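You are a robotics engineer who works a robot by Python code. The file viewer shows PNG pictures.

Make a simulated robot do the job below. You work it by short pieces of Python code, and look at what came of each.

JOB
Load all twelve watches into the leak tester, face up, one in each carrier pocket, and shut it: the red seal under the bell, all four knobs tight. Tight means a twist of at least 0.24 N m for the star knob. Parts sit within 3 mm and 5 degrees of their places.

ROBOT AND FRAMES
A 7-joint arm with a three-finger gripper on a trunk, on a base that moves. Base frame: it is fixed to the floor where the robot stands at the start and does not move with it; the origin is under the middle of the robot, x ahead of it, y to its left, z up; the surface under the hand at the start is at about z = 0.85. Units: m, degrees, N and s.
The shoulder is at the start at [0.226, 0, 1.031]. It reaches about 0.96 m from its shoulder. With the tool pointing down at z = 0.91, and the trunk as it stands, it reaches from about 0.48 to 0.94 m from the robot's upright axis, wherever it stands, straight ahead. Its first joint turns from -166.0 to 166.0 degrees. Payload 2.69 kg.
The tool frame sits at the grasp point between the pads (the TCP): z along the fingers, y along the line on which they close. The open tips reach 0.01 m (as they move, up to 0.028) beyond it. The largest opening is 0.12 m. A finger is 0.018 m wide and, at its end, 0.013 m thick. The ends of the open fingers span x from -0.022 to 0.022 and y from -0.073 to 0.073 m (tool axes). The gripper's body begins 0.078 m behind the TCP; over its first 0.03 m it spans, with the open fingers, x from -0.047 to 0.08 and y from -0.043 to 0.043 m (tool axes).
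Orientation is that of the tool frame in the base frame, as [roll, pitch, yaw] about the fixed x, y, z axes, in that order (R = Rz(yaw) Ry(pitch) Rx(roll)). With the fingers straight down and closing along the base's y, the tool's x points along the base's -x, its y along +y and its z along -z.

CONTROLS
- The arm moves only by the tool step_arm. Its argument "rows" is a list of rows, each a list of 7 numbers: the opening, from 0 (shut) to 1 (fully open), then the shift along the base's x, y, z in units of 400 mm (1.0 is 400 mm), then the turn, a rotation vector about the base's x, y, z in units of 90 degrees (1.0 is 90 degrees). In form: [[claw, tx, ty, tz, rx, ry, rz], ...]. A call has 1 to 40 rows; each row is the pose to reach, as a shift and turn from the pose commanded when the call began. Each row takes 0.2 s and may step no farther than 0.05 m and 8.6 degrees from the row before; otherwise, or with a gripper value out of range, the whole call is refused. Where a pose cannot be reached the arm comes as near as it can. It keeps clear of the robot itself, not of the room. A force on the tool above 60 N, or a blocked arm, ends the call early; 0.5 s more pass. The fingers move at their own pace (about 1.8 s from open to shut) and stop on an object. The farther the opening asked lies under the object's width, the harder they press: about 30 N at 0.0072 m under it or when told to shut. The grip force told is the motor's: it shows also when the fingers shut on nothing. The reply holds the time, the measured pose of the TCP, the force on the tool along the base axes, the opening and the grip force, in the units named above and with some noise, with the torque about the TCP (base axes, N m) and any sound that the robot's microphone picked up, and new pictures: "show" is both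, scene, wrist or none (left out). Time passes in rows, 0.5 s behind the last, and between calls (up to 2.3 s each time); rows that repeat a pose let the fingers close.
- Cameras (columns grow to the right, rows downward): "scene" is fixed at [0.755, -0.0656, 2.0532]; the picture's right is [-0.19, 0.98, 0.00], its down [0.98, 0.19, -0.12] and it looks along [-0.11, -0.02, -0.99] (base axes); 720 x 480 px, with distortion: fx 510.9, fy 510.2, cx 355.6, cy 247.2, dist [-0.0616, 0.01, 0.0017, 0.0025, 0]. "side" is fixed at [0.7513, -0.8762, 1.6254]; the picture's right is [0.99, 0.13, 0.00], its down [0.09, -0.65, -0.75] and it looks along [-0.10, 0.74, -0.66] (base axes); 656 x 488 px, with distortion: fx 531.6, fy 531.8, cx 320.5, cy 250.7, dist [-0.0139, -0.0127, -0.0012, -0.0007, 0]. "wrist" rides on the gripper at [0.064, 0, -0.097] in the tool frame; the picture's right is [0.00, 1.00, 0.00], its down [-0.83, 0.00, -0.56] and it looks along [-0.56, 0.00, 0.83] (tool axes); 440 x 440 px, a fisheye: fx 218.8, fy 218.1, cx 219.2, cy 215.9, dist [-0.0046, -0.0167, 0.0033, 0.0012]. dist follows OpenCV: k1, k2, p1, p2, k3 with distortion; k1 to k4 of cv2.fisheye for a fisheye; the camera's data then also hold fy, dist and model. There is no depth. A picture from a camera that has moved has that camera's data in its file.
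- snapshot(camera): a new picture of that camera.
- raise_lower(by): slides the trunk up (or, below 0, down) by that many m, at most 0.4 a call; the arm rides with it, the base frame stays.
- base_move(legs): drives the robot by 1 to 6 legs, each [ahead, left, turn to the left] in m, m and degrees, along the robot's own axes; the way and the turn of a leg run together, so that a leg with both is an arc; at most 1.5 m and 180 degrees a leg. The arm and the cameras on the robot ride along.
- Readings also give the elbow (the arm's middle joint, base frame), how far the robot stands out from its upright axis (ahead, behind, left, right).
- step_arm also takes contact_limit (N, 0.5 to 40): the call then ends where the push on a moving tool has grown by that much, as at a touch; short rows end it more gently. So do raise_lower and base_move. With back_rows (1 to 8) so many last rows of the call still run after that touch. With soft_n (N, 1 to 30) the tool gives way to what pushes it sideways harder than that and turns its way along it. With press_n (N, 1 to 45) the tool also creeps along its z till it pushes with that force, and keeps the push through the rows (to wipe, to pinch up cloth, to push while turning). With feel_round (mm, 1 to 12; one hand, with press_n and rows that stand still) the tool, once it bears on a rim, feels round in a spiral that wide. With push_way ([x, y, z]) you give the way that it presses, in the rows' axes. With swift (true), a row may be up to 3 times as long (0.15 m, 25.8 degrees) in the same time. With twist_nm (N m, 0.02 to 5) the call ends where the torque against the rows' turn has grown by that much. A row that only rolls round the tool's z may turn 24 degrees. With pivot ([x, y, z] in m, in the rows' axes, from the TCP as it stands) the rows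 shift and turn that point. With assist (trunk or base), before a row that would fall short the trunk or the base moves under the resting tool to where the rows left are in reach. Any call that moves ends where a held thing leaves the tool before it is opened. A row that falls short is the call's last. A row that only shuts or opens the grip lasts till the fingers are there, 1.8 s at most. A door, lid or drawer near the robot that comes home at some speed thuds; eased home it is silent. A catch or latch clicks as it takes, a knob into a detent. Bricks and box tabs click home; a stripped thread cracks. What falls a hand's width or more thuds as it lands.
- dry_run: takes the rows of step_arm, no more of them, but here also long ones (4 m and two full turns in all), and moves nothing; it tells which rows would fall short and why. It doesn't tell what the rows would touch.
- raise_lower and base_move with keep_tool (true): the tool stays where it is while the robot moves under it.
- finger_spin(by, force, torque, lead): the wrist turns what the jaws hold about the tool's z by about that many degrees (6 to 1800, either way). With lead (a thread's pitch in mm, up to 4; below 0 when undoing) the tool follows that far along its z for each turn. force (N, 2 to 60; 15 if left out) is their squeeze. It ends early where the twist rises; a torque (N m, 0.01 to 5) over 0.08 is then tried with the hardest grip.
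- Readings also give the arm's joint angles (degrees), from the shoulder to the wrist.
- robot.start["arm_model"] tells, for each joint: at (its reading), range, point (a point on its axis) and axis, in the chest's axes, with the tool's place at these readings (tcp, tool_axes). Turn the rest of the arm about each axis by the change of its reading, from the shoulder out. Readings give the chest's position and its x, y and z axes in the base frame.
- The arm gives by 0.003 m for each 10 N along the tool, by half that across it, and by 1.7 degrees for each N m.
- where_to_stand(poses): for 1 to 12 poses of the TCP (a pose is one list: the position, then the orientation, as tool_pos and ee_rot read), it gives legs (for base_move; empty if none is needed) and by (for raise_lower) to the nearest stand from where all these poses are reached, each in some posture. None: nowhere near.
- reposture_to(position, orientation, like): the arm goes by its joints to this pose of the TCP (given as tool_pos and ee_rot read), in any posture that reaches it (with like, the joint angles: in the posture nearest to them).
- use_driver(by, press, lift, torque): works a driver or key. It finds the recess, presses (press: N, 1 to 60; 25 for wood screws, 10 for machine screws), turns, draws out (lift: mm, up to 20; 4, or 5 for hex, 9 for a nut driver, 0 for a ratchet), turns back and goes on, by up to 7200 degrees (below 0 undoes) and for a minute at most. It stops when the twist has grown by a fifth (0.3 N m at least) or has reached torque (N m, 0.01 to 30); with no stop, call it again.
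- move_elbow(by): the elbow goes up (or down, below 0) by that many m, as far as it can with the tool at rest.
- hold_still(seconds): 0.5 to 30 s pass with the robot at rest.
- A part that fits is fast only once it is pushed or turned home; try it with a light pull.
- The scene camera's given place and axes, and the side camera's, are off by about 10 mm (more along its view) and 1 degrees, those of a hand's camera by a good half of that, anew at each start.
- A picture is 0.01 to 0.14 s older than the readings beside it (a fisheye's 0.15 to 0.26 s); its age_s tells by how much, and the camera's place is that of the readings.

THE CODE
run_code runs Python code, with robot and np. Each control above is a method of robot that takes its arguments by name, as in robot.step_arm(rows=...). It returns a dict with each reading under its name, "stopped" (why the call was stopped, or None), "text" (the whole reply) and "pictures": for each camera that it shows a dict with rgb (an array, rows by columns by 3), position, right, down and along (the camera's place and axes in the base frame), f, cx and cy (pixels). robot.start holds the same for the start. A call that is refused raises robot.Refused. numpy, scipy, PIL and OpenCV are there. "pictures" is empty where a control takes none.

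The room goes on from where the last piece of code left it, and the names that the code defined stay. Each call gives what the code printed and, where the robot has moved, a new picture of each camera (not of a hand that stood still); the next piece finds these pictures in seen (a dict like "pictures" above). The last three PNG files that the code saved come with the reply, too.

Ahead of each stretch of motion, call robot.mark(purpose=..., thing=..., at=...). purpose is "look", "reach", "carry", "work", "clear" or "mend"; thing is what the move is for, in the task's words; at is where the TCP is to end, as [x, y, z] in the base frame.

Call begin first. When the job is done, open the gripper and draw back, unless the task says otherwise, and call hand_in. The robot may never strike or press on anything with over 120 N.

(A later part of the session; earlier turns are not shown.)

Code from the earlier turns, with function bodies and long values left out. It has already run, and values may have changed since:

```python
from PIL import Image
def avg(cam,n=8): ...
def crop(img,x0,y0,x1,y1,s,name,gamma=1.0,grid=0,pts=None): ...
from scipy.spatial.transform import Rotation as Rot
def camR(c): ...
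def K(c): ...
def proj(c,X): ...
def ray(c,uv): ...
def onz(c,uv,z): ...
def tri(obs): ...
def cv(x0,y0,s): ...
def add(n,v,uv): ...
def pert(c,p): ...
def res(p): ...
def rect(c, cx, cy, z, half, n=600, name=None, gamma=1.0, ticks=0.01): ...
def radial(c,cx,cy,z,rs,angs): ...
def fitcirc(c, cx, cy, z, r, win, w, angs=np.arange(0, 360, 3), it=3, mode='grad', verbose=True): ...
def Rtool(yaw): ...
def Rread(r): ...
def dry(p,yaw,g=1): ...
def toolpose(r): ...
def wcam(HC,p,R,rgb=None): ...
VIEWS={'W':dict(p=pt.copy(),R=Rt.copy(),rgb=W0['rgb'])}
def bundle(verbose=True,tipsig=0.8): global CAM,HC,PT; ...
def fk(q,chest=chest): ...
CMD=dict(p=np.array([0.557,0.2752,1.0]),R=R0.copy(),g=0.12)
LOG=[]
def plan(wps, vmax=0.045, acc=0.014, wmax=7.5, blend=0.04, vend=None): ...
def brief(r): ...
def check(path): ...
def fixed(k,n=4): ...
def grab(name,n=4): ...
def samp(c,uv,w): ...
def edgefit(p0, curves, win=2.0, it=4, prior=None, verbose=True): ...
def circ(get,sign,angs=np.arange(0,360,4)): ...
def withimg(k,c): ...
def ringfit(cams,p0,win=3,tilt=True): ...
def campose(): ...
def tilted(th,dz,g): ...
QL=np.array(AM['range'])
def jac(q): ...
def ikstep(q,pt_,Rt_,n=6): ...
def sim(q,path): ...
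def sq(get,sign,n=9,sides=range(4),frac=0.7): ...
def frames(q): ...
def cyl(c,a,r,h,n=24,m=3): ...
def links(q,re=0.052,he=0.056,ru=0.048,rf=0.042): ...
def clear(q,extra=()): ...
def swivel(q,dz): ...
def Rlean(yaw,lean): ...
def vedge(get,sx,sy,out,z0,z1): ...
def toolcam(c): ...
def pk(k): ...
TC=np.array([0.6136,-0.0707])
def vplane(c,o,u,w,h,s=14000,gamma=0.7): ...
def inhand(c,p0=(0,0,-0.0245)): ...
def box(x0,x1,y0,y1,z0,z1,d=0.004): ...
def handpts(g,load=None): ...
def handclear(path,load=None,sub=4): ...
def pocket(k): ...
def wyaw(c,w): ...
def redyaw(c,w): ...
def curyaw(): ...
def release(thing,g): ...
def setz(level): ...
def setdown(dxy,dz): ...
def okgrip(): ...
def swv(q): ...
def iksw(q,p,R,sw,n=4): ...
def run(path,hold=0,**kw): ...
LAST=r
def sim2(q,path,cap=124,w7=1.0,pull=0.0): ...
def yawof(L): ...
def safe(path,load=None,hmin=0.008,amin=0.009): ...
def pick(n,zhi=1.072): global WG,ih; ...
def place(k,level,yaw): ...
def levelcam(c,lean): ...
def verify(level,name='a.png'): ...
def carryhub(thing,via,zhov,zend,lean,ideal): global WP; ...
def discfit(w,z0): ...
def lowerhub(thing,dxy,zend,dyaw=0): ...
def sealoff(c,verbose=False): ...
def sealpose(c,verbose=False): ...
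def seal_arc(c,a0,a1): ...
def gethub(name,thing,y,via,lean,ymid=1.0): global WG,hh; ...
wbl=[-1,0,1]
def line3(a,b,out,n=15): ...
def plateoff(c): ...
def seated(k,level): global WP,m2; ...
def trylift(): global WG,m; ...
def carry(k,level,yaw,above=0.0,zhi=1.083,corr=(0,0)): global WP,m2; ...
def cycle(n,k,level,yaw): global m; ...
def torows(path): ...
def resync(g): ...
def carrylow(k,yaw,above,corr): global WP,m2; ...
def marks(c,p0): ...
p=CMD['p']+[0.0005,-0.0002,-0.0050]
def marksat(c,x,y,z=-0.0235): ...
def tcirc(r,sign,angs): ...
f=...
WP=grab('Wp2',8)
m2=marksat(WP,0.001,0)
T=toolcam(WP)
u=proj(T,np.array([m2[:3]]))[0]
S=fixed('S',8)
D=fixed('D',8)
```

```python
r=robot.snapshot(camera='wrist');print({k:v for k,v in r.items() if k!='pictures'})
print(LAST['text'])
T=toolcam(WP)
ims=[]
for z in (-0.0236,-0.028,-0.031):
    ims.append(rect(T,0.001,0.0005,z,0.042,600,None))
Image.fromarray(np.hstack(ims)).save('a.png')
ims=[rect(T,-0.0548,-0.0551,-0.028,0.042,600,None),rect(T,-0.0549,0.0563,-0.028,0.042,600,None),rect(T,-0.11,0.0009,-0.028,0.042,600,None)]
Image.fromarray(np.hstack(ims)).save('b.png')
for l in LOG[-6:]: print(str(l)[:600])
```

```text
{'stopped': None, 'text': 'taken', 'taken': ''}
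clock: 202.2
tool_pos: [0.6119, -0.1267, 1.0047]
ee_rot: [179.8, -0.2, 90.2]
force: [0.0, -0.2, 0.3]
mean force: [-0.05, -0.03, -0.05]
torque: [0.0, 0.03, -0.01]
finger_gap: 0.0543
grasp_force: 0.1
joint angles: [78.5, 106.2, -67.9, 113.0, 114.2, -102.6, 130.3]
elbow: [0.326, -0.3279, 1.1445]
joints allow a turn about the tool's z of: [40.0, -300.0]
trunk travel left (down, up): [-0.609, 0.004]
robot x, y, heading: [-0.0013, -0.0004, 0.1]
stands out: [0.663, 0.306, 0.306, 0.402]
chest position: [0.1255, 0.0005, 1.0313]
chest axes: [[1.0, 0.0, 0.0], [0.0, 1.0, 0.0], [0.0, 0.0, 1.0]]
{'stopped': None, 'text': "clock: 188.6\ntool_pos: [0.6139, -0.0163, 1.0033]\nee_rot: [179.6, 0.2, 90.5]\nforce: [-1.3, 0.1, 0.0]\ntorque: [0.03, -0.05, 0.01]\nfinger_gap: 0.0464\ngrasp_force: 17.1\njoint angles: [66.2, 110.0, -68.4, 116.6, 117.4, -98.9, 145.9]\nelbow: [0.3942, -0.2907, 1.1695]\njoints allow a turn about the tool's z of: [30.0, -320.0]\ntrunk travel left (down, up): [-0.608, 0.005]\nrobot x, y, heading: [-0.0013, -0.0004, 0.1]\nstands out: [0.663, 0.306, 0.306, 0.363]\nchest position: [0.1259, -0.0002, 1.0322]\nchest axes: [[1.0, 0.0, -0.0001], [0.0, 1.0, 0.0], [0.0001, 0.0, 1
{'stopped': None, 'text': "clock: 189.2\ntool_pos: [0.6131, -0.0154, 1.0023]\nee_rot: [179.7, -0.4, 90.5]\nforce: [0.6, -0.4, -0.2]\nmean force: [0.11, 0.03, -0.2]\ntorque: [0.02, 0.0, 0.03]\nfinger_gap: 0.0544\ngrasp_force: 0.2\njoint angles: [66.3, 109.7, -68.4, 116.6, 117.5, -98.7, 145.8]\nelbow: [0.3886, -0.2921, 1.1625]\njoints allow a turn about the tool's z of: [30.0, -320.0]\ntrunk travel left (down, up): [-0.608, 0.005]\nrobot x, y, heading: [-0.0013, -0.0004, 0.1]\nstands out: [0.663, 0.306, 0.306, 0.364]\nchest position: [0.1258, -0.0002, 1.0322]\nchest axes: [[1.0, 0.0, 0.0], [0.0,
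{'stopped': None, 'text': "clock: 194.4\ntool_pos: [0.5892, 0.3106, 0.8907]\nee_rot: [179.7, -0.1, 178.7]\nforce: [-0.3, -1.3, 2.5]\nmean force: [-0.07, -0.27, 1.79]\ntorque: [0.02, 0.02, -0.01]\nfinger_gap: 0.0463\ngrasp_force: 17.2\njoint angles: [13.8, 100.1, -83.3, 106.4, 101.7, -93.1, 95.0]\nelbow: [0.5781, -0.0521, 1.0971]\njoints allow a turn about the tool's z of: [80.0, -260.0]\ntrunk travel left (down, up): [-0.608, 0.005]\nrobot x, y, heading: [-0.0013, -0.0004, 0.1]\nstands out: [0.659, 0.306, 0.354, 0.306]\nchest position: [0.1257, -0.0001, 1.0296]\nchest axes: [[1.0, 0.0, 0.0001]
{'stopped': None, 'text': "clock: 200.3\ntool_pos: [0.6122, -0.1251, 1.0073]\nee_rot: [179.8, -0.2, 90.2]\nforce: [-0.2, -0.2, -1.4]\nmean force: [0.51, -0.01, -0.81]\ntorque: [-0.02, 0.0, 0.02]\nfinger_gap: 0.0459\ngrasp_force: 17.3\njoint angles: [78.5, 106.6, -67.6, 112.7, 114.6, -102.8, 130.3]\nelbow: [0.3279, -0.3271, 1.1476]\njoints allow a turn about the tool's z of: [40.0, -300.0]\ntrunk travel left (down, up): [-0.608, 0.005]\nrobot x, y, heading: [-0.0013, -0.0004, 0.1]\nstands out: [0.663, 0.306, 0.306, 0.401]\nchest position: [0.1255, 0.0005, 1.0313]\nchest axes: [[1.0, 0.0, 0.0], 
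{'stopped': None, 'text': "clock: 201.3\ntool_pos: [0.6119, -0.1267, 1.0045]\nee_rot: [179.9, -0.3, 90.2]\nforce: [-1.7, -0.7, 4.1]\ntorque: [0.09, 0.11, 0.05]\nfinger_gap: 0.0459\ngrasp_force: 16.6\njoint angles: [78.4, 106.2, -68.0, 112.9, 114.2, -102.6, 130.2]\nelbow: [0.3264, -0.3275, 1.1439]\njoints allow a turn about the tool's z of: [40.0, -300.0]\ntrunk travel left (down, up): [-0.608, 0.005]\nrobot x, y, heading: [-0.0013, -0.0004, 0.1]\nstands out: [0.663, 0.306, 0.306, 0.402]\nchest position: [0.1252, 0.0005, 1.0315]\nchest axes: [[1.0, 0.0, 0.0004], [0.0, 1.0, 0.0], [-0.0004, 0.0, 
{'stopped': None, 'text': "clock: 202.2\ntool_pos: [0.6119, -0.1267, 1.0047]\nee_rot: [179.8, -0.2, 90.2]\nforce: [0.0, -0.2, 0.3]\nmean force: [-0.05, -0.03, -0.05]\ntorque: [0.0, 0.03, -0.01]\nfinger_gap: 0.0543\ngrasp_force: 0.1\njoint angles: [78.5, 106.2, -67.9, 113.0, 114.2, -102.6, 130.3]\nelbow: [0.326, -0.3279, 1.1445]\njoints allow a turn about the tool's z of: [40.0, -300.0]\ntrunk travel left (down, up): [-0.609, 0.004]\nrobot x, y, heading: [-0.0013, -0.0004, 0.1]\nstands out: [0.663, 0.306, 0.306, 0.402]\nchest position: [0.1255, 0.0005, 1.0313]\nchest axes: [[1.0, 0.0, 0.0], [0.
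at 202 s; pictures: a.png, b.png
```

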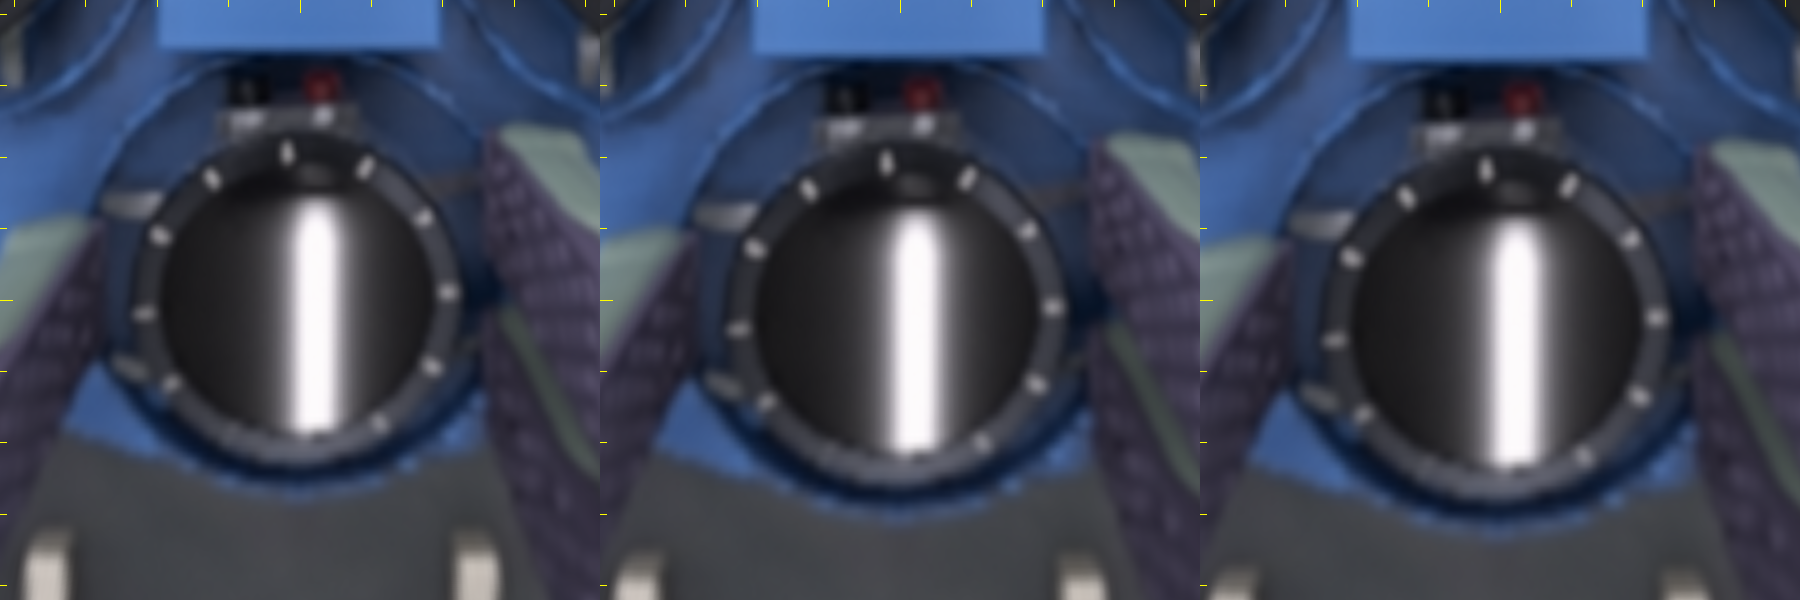

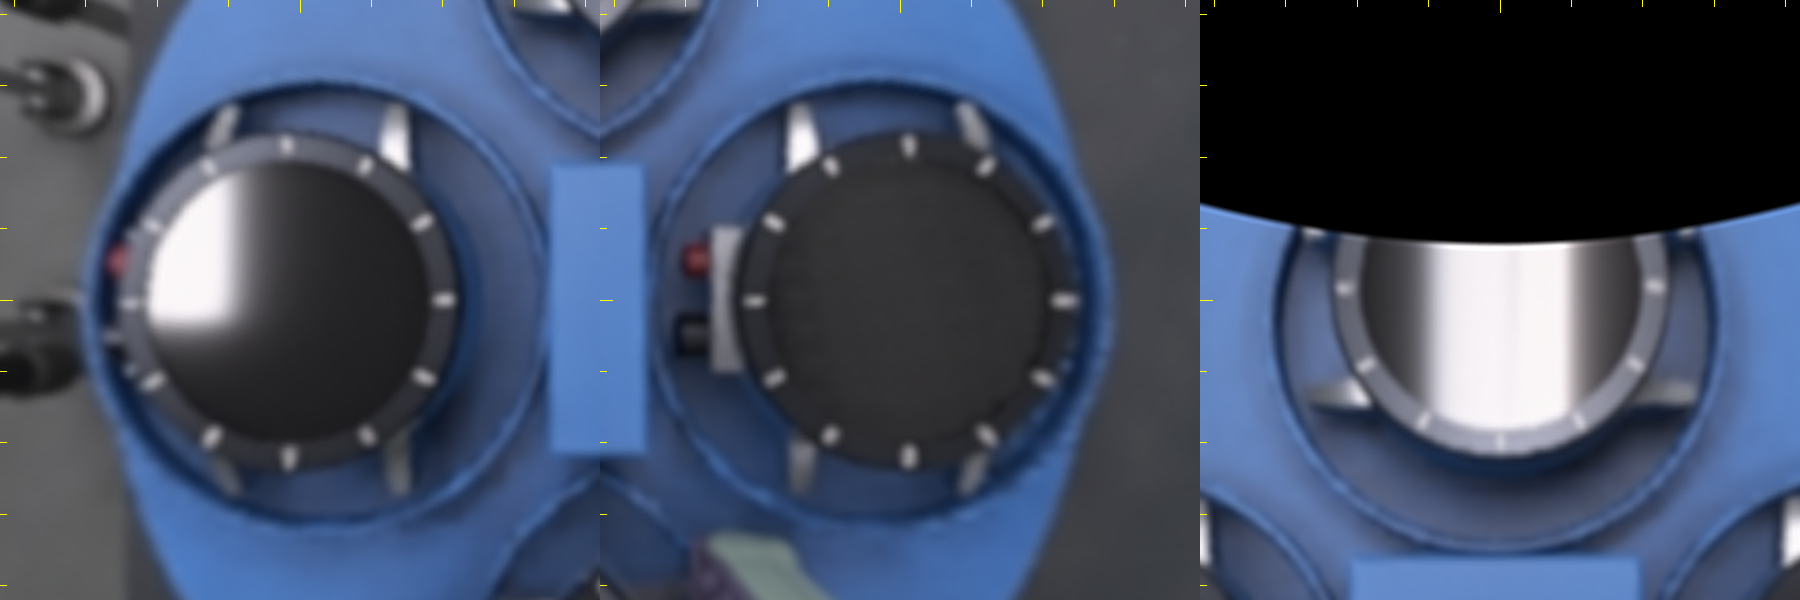

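```python
p=CMD['p'].copy();p1=p+np.array([0.0004,-0.0013,0])
robot.mark(purpose='mend',thing='watch',at=list(p1))
run([(p,CMD['R'],0.042)])
run([(p+(p1-p)*0.5,CMD['R'],0.042),(p1,CMD['R'],0.042)],hold=2)
WP=grab('Wp3',6);VIEWS.pop('Wp3')
m2=marksat(WP,0.001,0)
for xy in [(-0.056,-0.0551),(-0.056,0.0563),(-0.111,0.0009)]: marksat(WP,*xy)
T=toolcam(WP)
rect(T,0.001,0.0005,-0.028,0.042,800,'a.png')
```

```text
t=203.0 pos [0.6119, -0.1267, 1.0046] rot [179.8, -0.2, 90.2] F [0.1, -0.5, 0.9] T [0.04, -0.01, 0.0] gap 0.0465 gf 14.8 elbow [0.326, -0.3279, 1.1445] q [78.5, 106.2, -67.9, 113.1, 114.1, -102.6, 130.3] chest [0.1254, 0.0005, 1.0314]  
   | mean force: [-0.17, 0.0, 0.26]
   | joints allow a turn about the tool's z of: [40.0, -300.0]
   pose [ 0.6131 -0.1279  1.0067] minus cmd mm [-1.5 -1.4  3.3] deg [ 0.13 -0.13  0.09] rows 1
   swivel 2.2 clear 0.149
t=203.9 pos [0.613, -0.1276, 1.0043] rot [179.7, -0.1, 90.2] F [0.3, 0.6, 1.9] T [-0.02, 0.01, -0.02] gap 0.0465 gf 13.9 elbow [0.3268, -0.3281, 1.1436] q [78.4, 106.2, -68.0, 112.9, 113.9, -102.6, 130.2] chest [0.1254, 0.0006, 1.0314]  
   | mean force: [-0.36, 0.45, 1.62]
   | joints allow a turn about the tool's z of: [40.0, -300.0]
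   pose [ 0.614  -0.1279  1.0052] minus cmd mm [-1.  -0.2  1.8] deg [ 0.11 -0.18  0.11] rows 4
   swivel 2.2 clear 0.149
Wp3 pose [ 0.614  -0.1279  1.0052] minus read mm [ 1.02 -0.31  0.88] minus cmd mm [-0.96 -0.16  1.78] rot-cmd [ 0.11 -0.18  0.11]
marks: centre mm [  1.2   0.2 -23.7] yaw,tilt deg [ 3.7 -3.6 -1.5] n 10 mad 0.1
marks: centre mm [-54.8 -56.4 -23.4] yaw,tilt deg [ 0.9 -1.3 -0.2] n 12 mad 0.1
marks: centre mm [-55.8  55.1 -24.5] yaw,tilt deg [ 0.5 -0.8  0. ] n 12 mad 0.07
marks: centre mm [-110.3   -0.8  -21.5] yaw,tilt deg [ 1.1 -0.3 -0.3] n 7 mad 0.09
at 204 s; pictures: scene, wrist, side, a.png
```

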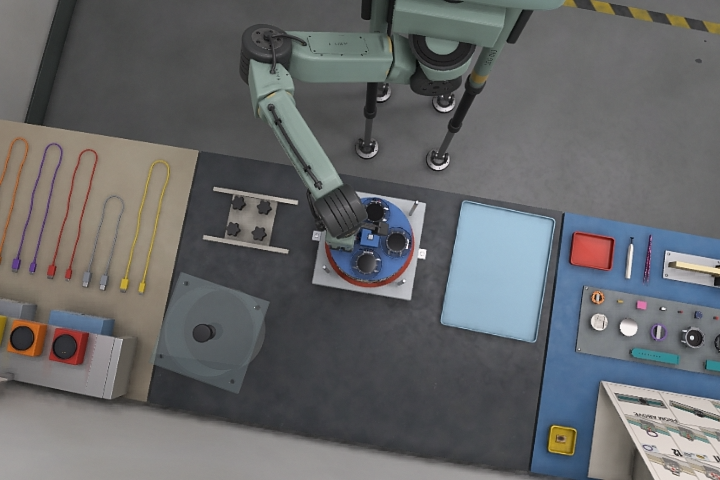

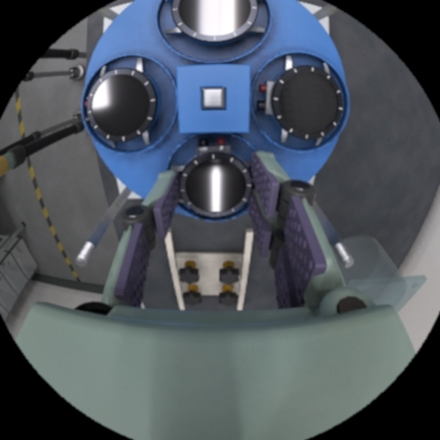

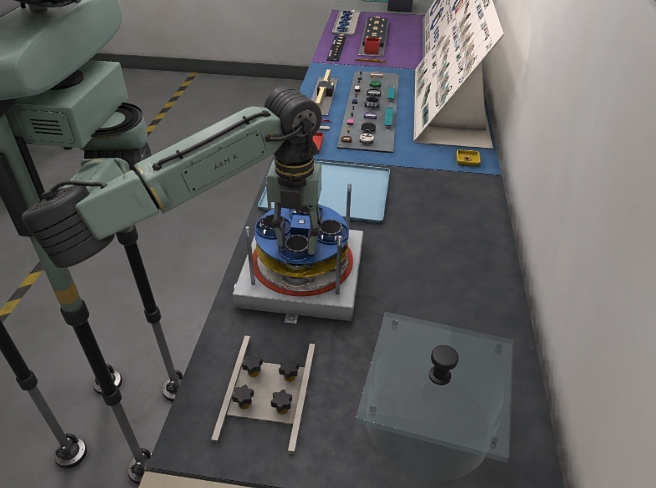

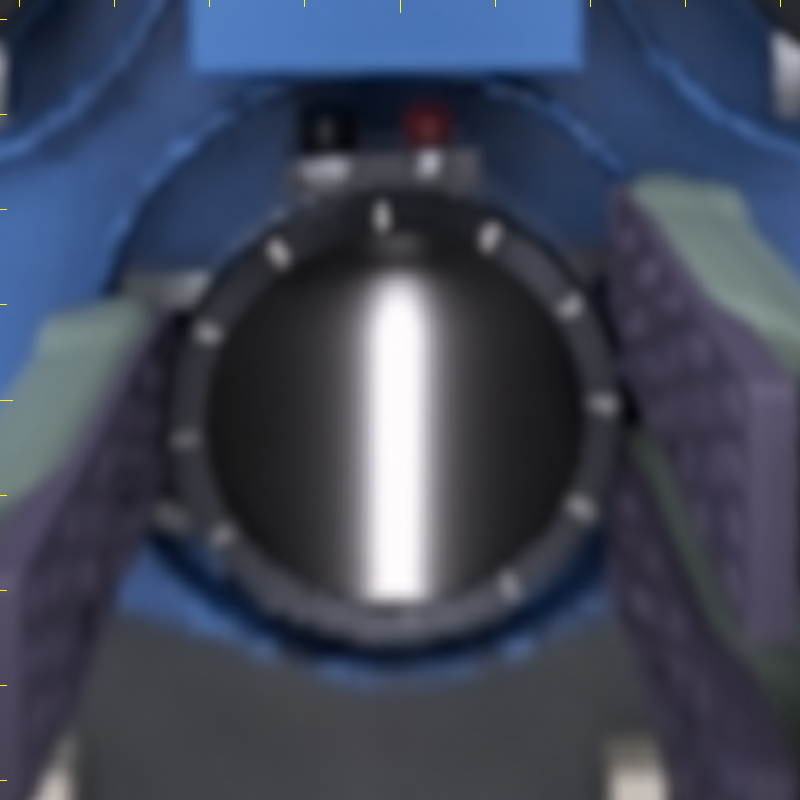

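```python
p=CMD['p'].copy();p1=p+np.array([-0.0002,-0.0010,0.0002])
robot.mark(purpose='mend',thing='watch',at=list(p1))
run([(p1,CMD['R'],0.042)],hold=1)
release('watch',0.054)
WP=grab('Wp3',6);VIEWS.pop('Wp3')
m2=marksat(WP,0.001,0)
for xy in [(-0.056,-0.0561),(-0.056,0.0553),(-0.111,0.000)]: marksat(WP,*xy)
T=toolcam(WP)
rect(T,0.001,0.0005,-0.028,0.042,800,'a.png')
```

```text
t=204.4 pos [0.6134, -0.1273, 1.0029] rot [179.7, -0.2, 90.2] F [0.0, 0.5, 0.9] T [-0.01, 0.0, -0.02] gap 0.0465 gf 13.6 elbow [0.3261, -0.3292, 1.1483] q [78.5, 106.1, -68.1, 112.9, 113.8, -102.6, 130.1] chest [0.1254, 0.0006, 1.0314]  
   | joints allow a turn about the tool's z of: [40.0, -300.0]
   pose [ 0.6136 -0.1278  1.0054] minus cmd mm [-1.1  1.   1.8] deg [ 0.13 -0.17  0.14] rows 2
   swivel 2.1 clear 0.149
t=205.0 pos [0.6134, -0.1275, 1.0028] rot [179.7, -0.2, 90.2] F [-0.2, 0.4, 0.7] T [-0.04, 0.01, 0.01] gap 0.0544 gf 0.1 elbow [0.326, -0.3303, 1.1454] q [78.5, 106.1, -68.1, 112.9, 113.8, -102.6, 130.1] chest [0.1255, 0.0005, 1.0313]  
   | mean force: [0.2, 0.42, 0.42]
   | joints allow a turn about the tool's z of: [40.0, -300.0]
   pose [ 0.6136 -0.1279  1.0054] minus cmd mm [-1.2  0.9  1.8] deg [ 0.13 -0.17  0.12] rows 1
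   swivel 2.1 clear 0.149
Wp3 pose [ 0.6136 -0.1279  1.0054] minus read mm [ 0.21 -0.38  2.56] minus cmd mm [-1.16  0.87  1.76] rot-cmd [ 0.13 -0.17  0.12]
marks: centre mm [  0.4   0.1 -22.6] yaw,tilt deg [ 3.8  0.9 -0.1] n 11 mad 0.1
marks: centre mm [-56.7 -55.9 -21.8] yaw,tilt deg [ 0.7  0.1 -0.5] n 12 mad 0.11
marks: centre mm [-57.1  54.9 -23.5] yaw,tilt deg [ 0.2 -0.3  0. ] n 12 mad 0.04
marks: centre mm [-112.1   -0.2  -22.1] yaw,tilt deg [-0.2 -0.9  0.7] n 7 mad 0.14
at 205 s; pictures: scene, wrist, side, a.png
```

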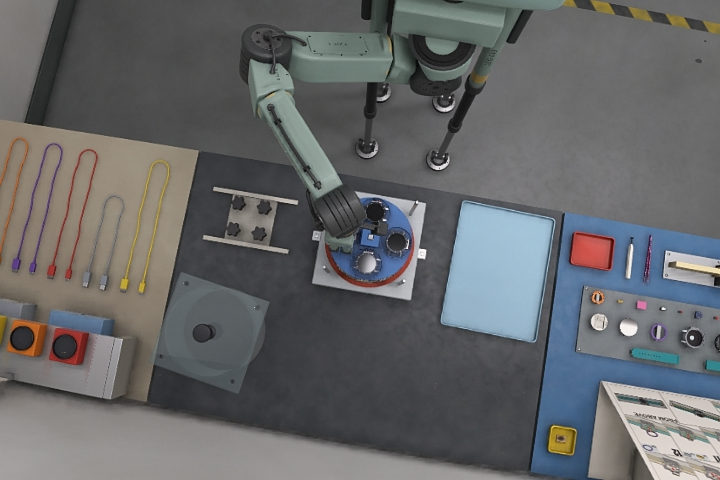

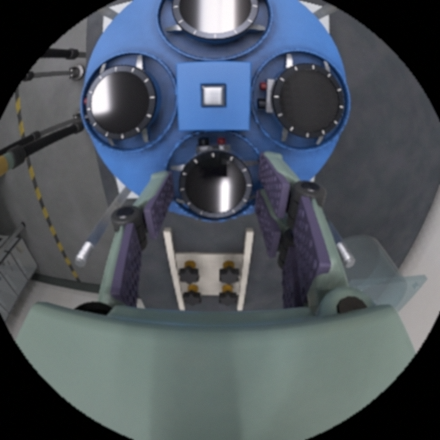

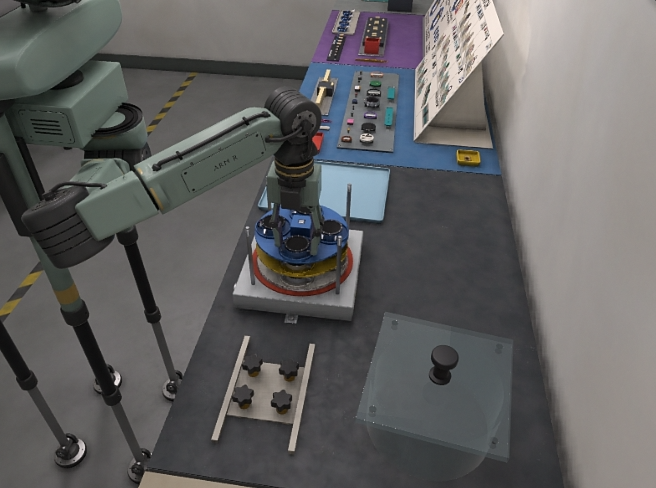

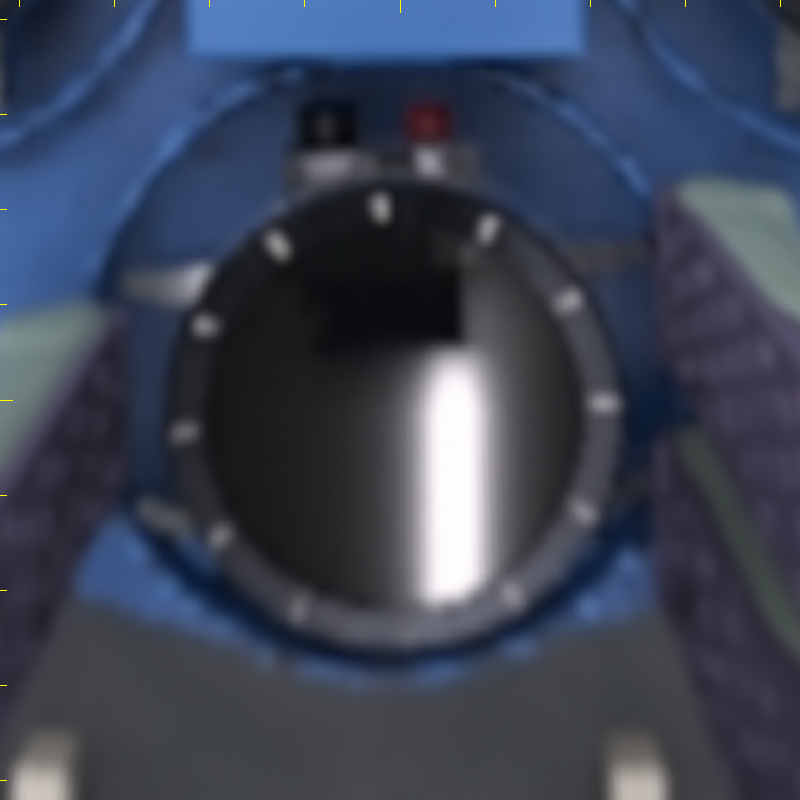

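```python
S=fixed('S',16);D=fixed('D',16)
def stretch(img,lo,hi): return np.clip((np.asarray(img,np.float32)-lo)/(hi-lo)*255,0,255)
crop(stretch(S['rgb'],30,140),140,260,285,405,7,'a.png',grid=10)
crop(stretch(D['rgb'],30,140),345,300,530,488,6,'b.png',grid=10)
print(QL)
```

```text
[[-164.  164.]
 [ -66.  124.]
 [-147.  147.]
 [   2.  147.]
 [-164.  164.]
 [-115.  115.]
 [-172.  172.]]
at 205 s; pictures: a.png, b.png
```

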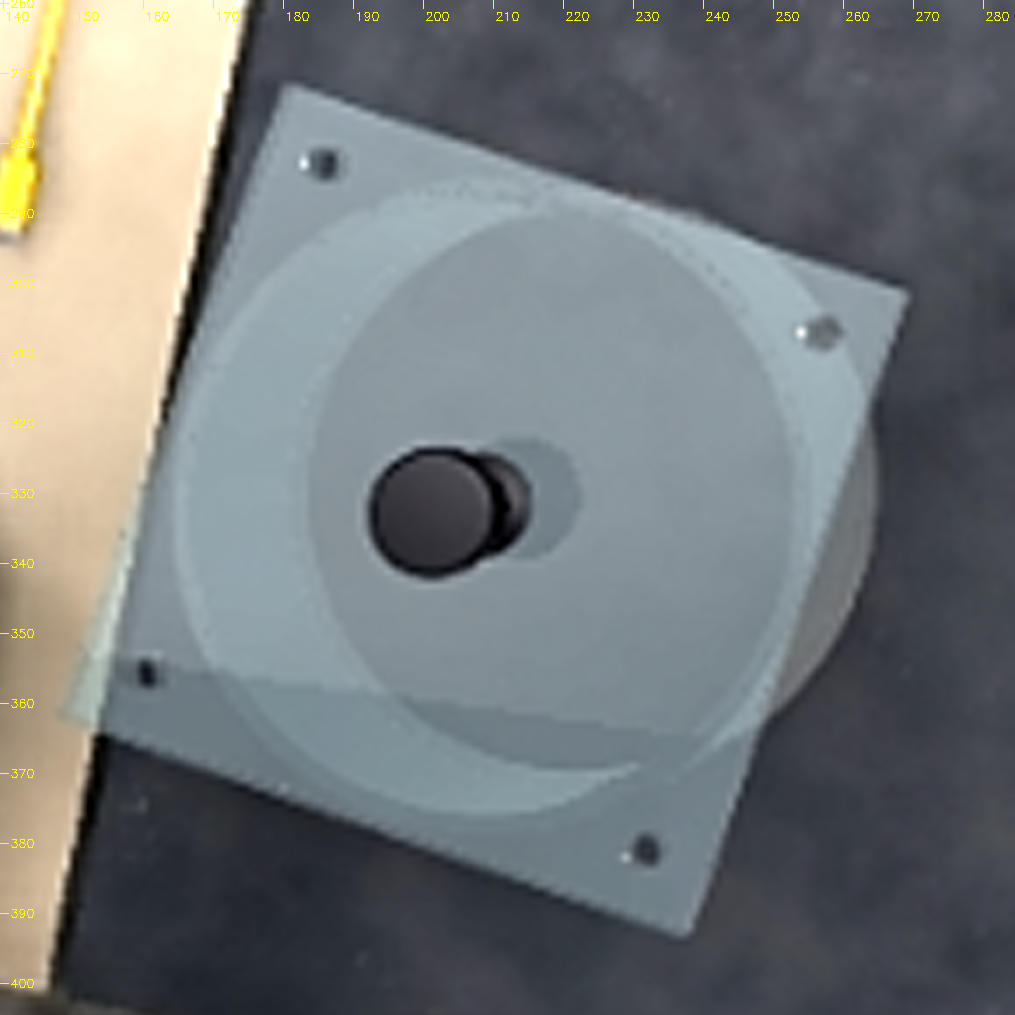

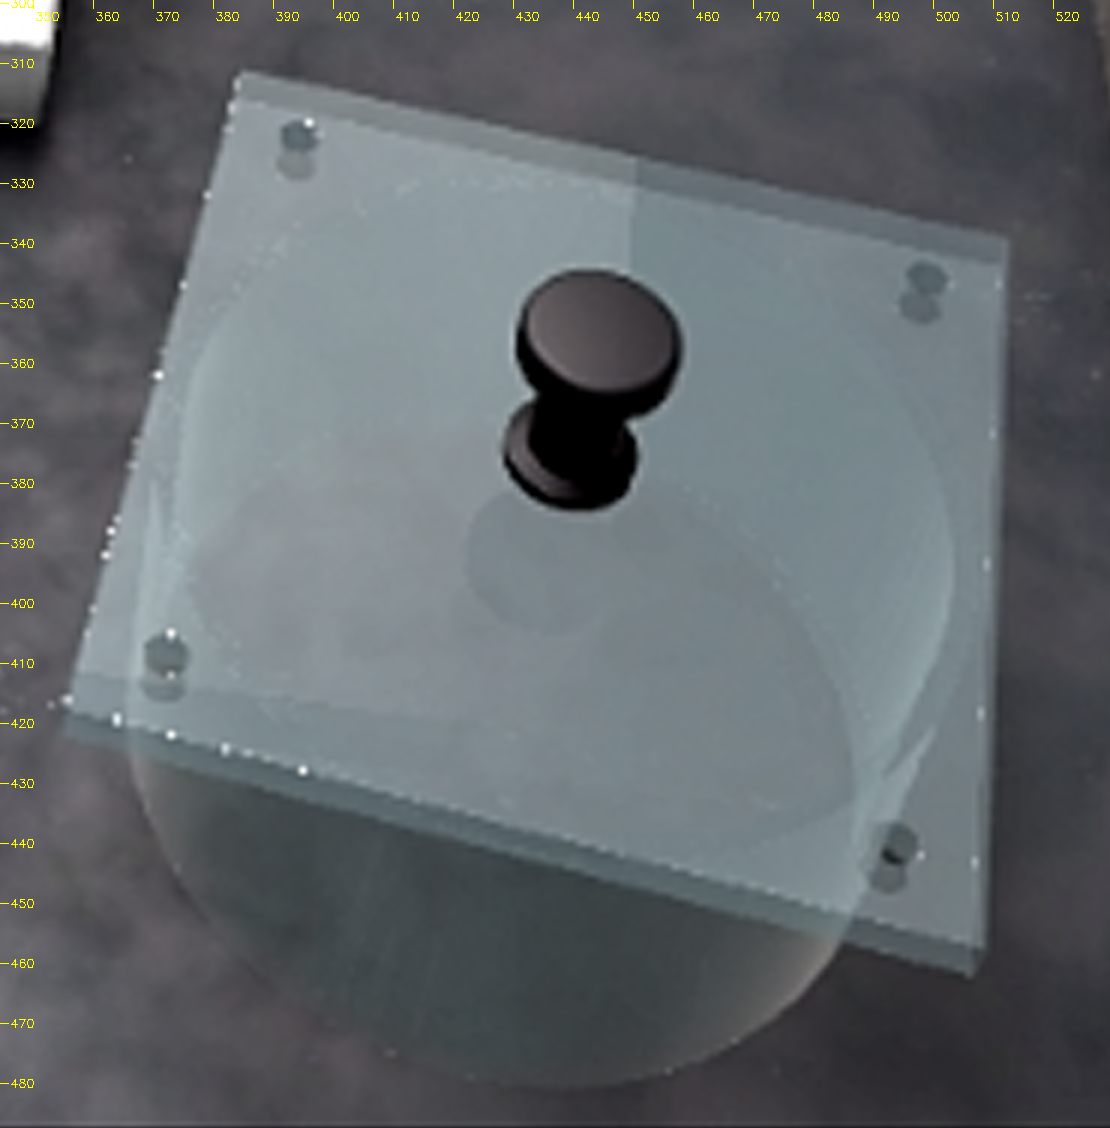

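```python
cs=[(180.2,271.3),(269.7,301.2),(238.0,393.8),(147.9,362.4)]
cd=[(355.8,417.8),(384.5,311.4),(512.7,339.2),(509.0,457.3)]
for a,b in zip(cs,cd): print('corner',tri([(S,a),(D,b)]))
hs=[(185.4,282.8),(256.8,306.9),(231.5,380.9),(160.2,355.8)]
hd=[(372.2,408.3),(394.2,322.0),(499.0,345.7),(493.8,440.2)]
for a,b in zip(hs,hd): print('hole',tri([(S,a),(D,b)]))
print('disc',tri([(S,(214.5,330.8)),(D,(436,393))]))
print('knobtop',tri([(S,(201,332.7)),(D,(444.3,354.6))]))
print('flange',tri([(S,(207.8,331.7)),(D,(439.5,375.5))]))
# plate: p=[x,y,ztop,h,yaw,thick]
top=lambda p:(p[0],p[1],p[2],p[3],p[4]);bot=lambda p:(p[0],p[1],p[2]-p[5],p[3],p[4])
W=[0,1,1]
pb=edgefit([0.869,-0.376,0.966,0.1015,np.radians(-8.3),0.011],[(S,sq(top,-1,21,[0,2,3],0.9),W,'grad'),(S,sq(bot,-1,21,[1],0.9),W,'grad'),(D,sq(top,-1,21,[0,1,2],0.9),W,'grad'),(D,sq(bot,-1,21,[3],0.9),W,'grad')],win=2.0)
print(pb,np.degrees(pb[4]))
kn=edgefit([0.868,-0.377,1.013,0.02,0.011],[(S,circ(lambda p:p[:4],1,np.arange(170,380,6)),[1,1,1],'grad'),(D,circ(lambda p:p[:4],1,np.arange(10,170,6)),[1,1,1],'grad'),(D,circ(lambda p:p[:4],-1,np.arange(220,340,6)),[1,1,1],'grad'),(D,circ(lambda p:(p[0],p[1],p[2]-p[4],p[3]),1,np.r_[np.arange(190,225,5),np.arange(310,360,5)]),[1,1,1],'grad')],win=2)
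def ring(c,r,z,n=48): a=np.linspace(0,2*np.pi,n,endpoint=False);return np.c_[c[0]+r*np.cos(a),c[1]+r*np.sin(a),np.full(n,z)]
P=np.vstack([ring(kn,kn[3],kn[2]),ring(kn,kn[3],kn[2]-kn[4]),sq(top,1,15,range(4),1)(pb)[0],sq(bot,1,15,range(4),1)(pb)[0],ring(pb,0.1,0.848,90),ring(pb,0.1,pb[2]-pb[5],90)])
crop(stretch(S['rgb'],30,140),140,260,285,405,7,'a.png',pts=proj(S,P))
crop(stretch(D['rgb'],30,140),345,300,530,488,6,'b.png',pts=proj(D,P))
```

```text
corner (array([ 0.7551, -0.4617,  0.9672]), [array([-0.1,  0.3]), array([-0.5, -0.1])])
corner (array([ 0.7838, -0.2582,  0.9649]), [array([-0. ,  0.1]), array([-0.1, -0. ])])
corner (array([ 0.9859, -0.288 ,  0.9666]), [array([ 0., -0.]), array([0., 0.])])
corner (array([ 0.9564, -0.4907,  0.9687]), [array([ 0. , -0.1]), array([0.2, 0. ])])
hole (array([ 0.7767, -0.4448,  0.9688]), [array([-0.,  0.]), array([-0., -0.])])
hole (array([ 0.8003, -0.2824,  0.9689]), [array([-0.,  0.]), array([-0.1, -0. ])])
hole (array([ 0.9621, -0.3062,  0.9687]), [array([-0.1,  0.1]), array([-0.2, -0. ])])
hole (array([ 0.939 , -0.4679,  0.9669]), [array([-0.1,  0.2]), array([-0.4, -0. ])])
disc (array([ 0.8712, -0.3745,  0.923 ]), [array([-0.1,  0.4]), array([-0.6, -0.1])])
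knobtop (array([ 0.8692, -0.3756,  1.0173]), [array([ 0. , -0.1]), array([0.2, 0. ])])
flange (array([ 0.87  , -0.3759,  0.969 ]), [array([-0.,  0.]), array([-0., -0.])])
[ 0.8701 -0.3756  0.9681  0.1017 -0.1441  0.0119] n [59, 20, 63, 20] mad px [0.2, 0.1, 0.13, 0.07]
[ 0.8701 -0.3756  0.9681  0.1017 -0.1441  0.0119] -8.256534420043995
[ 0.8695 -0.376   1.0183  0.0179  0.0105] n [35, 27, 20, 10] mad px [0.18, 0.11, 0.18, 0.06]
at 205 s; pictures: a.png, b.png
```

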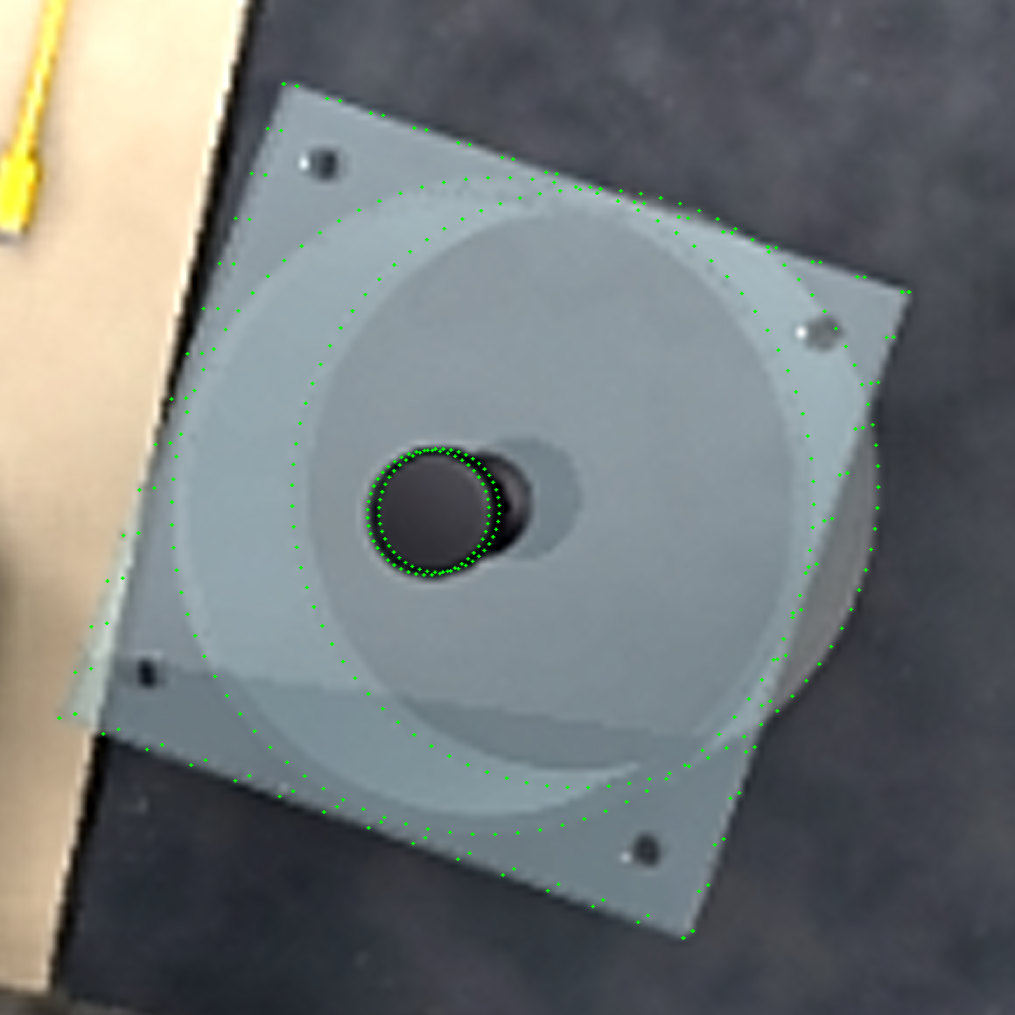

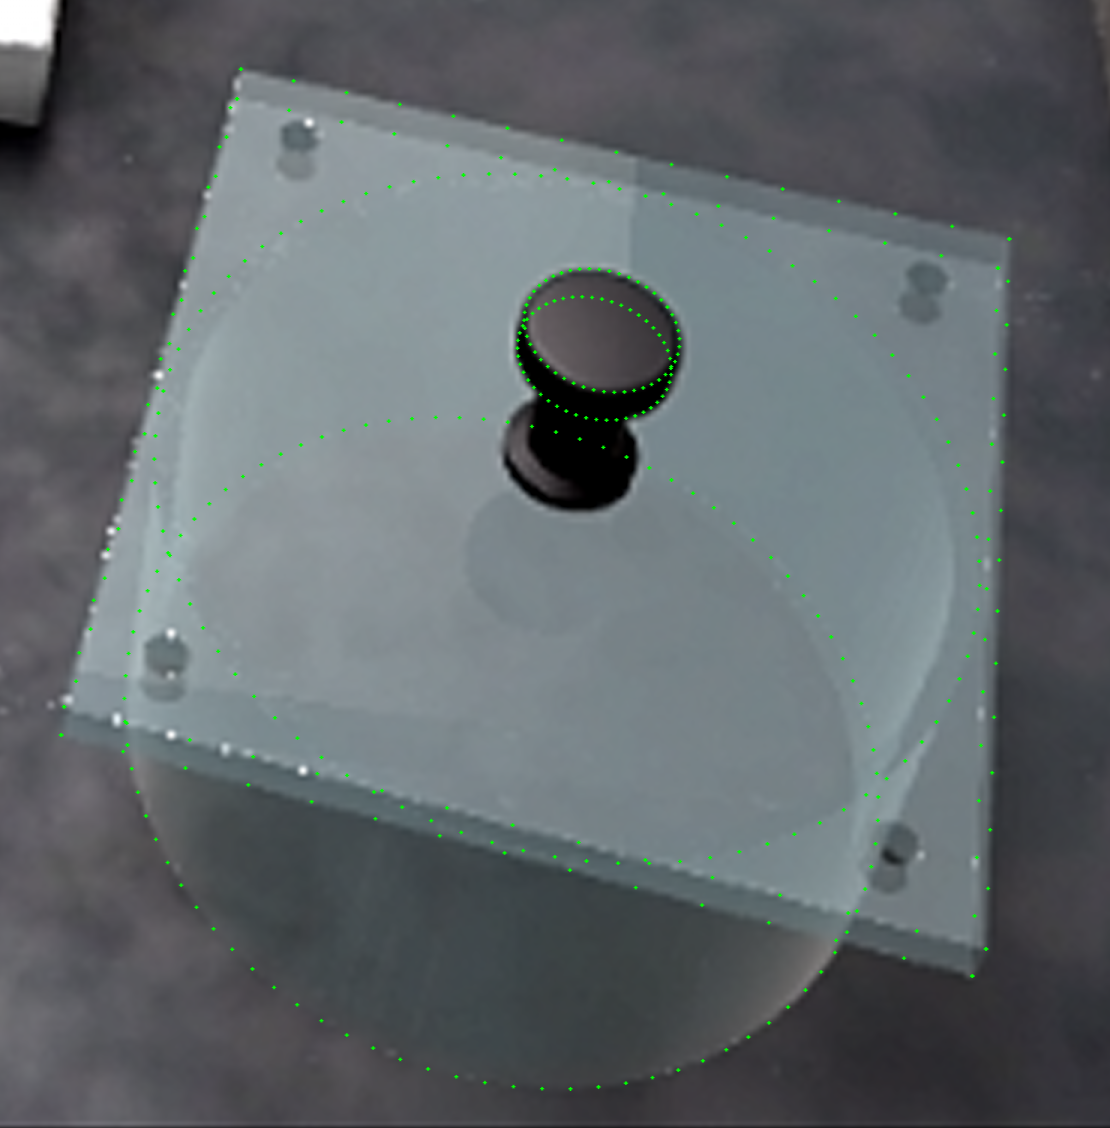

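```python
BK=np.array([0.8698,-0.3758,1.0125]);BY=-8.26
def tcp_for(head,R,d=0.006): return head-R[:,2]*d
def margin(q): return np.min(np.minimum(q-QL[:,0],QL[:,1]-q)[:6])
def bestsw(p,R,q0_,sws=(-20,-10,0,10,20)):
    out=[]
    for sw in sws:
        q=iksw(q0_,p,R,sw,14);a,Ra,_=fk(q);e=np.linalg.norm(a-p)+0.1*Rot.from_matrix(R@Ra.T).magnitude()
        out.append((margin(q) if e<5e-4 else -99,sw,q))
    return out
qn=np.array(LAST['joint angles'])
import time;t0=time.time()
for lean in (20,25,30,35,45):
  for az in (-30,-15,0,15):
    Ra=Rlean(az,lean);Rb=Rlean(az+8.4,lean);row=[]
    for h,R in ((BK,Ra),(BK+[-0.03,0.03,0.195],Ra),(np.r_[TC,1.207],Rb),(np.r_[TC,1.056],Rb)):
        qs=qn.copy();qs[6]=40
        o=bestsw(tcp_for(h,R),R,qs,(-10,0,10));row.append('/'.join('%3d'%m_ for m_,_,_ in o))
    print(lean,az,' | '.join(row))
print(time.time()-t0)
```

```text
20 -30  21/ 17/ 14 | -99/-99/-99 |  -6/  1/ -1 |   3/ 11/  9
20 -15  21/ 17/ 14 | -99/-99/-99 |   0/  4/ -1 |   9/ 16/  9
20 0  20/ 17/ 14 | -99/-99/-99 |   4/  4/ -1 |  14/ 16/  9
20 15  18/ 17/ 15 | -99/-99/-99 |   7/  3/ -1 |  18/ 16/  9
25 -30  23/ 18/ 14 |   3/  1/  0 |  -4/  2/  0 |   3/ 12/ 10
25 -15  22/ 18/ 14 | -99/-99/-99 |   2/  4/  0 |  11/ 17/ 10
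25 0  22/ 18/ 14 | -99/-99/-99 |   8/  4/  0 |  18/ 17/ 10
25 15  21/ 18/ 15 | -99/-99/-99 |  10/  4/  0 |  22/ 17/ 10
30 -30  24/ 19/ 14 |   6/  2/  0 |  -3/  4/  0 |   4/ 13/ 11
30 -15  24/ 19/ 14 |   5/  2/  0 |   5/  6/  0 |  14/ 15/ 11
30 0  23/ 19/ 14 |   4/  2/  0 |  11/  5/  0 |  16/ 16/ 11
30 15  23/ 19/ 15 | -99/-99/-99 |  11/  5/  0 |  19/ 18/ 10
35 -30  26/ 20/ 14 |   8/  4/  0 |  -3/  5/  1 |   4/ 12/ 12
35 -15  25/ 20/ 15 |   8/  4/  0 |   8/  7/  1 |  11/ 11/ 11
35 0  25/ 20/ 15 |   7/  4/  0 |  12/  7/  1 |  13/ 13/ 12
35 15  24/ 20/ 15 |   5/  3/  1 |  12/  6/  1 |  16/ 16/ 11
45 -30  29/ 22/ 16 |  12/  7/  1 |  -2/  6/  4 |   3/  5/  5
45 -15  28/ 22/ 16 |  12/  7/  1 |  14/  9/  4 |   4/  4/  4
45 0  28/ 22/ 16 |  11/  6/  2 |  15/  9/  4 |   6/  6/  6
45 15  27/ 22/ 17 |  10/  6/  2 |  15/  9/  3 |  10/ 10/ 10
17.065759658813477
at 205 s; pictures: none, as the robot has not moved
```

```python
RA=Rlean(BY,30);RB=Rlean(0.1,30)
BIAS=np.array([-0.0010,0.0006,0.0018])
pg=tcp_for(BK,RA)-BIAS;pre=pg-RA[:,2]*0.04
p=CMD['p'].copy()
Rm=Rot.from_rotvec(0.12*Rot.from_matrix(RA@CMD['R'].T).as_rotvec()).as_matrix()@CMD['R']
path=plan([(p+[0,0,0.03],None,0.054,0.012),(p+[0.012,-0.018,0.085],Rm,0.056,0.035),(pre-RA[:,2]*0.04+[0,0,0.005],RA,0.062,0.04),(pre,RA,0.062)],vend=0.008)
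ok=safe(path);print(pg,pre,ok)
print(np.round(sim2(np.array(LAST['joint angles']),path,115,1)[::3],1))
if ok:
    robot.mark(purpose='reach',thing='bell',at=list(pg))
    run(path,hold=1)
    WB=grab('Wbell',6)
    Image.fromarray(np.asarray(WB['rgb']).astype(np.uint8)).resize((880,880),Image.LANCZOS).save('a.png')
```

```text
arm 0.143 / 0.171 (swivel -15.8) hand [0.0267 0.0358] 18 every row is in reach
[ 0.8678 -0.376   1.0159] [ 0.848  -0.3731  1.0505] True
[[  78.1  106.9  -67.6  111.6  114.5 -103.4  129.8]
 [  76.   111.   -61.7  101.9  113.3 -110.2  113.4]
 [  74.2  108.1  -62.8   94.1  100.3 -108.1   83.9]
 [  72.6  105.6  -64.1   84.9   91.1 -101.2   54.1]
 [  69.4  103.2  -64.6   71.4   86.6  -92.6   23.1]
 [  65.2  100.5  -65.8   60.8   84.8  -86.3    5.2]]
t=209.0 pos [0.8461, -0.3726, 1.0501] rot [179.8, 29.8, 171.8] F [-0.3, -0.1, 0.1] T [-0.07, 0.01, 0.01] gap 0.0616 gf 0.1 elbow [0.4079, -0.3054, 1.1047] q [64.7, 98.7, -65.6, 61.0, 83.4, -85.8, 5.0] chest [0.1259, -0.0007, 1.0345]  
   | joints allow a turn about the tool's z of: [170.0, -170.0]
   pose [ 0.8454 -0.3727  1.0521] minus cmd mm [-2.6  0.4  1.5] deg [ 0.34  0.27 -0.08] rows 19
   swivel -17.0 clear 0.143
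Wbell pose [ 0.8454 -0.3727  1.0521] minus read mm [-0.67 -0.08  1.97] minus cmd mm [-2.61  0.42  1.53] rot-cmd [ 0.34  0.27 -0.08]
at 209 s; pictures: scene, wrist, side, a.png
```

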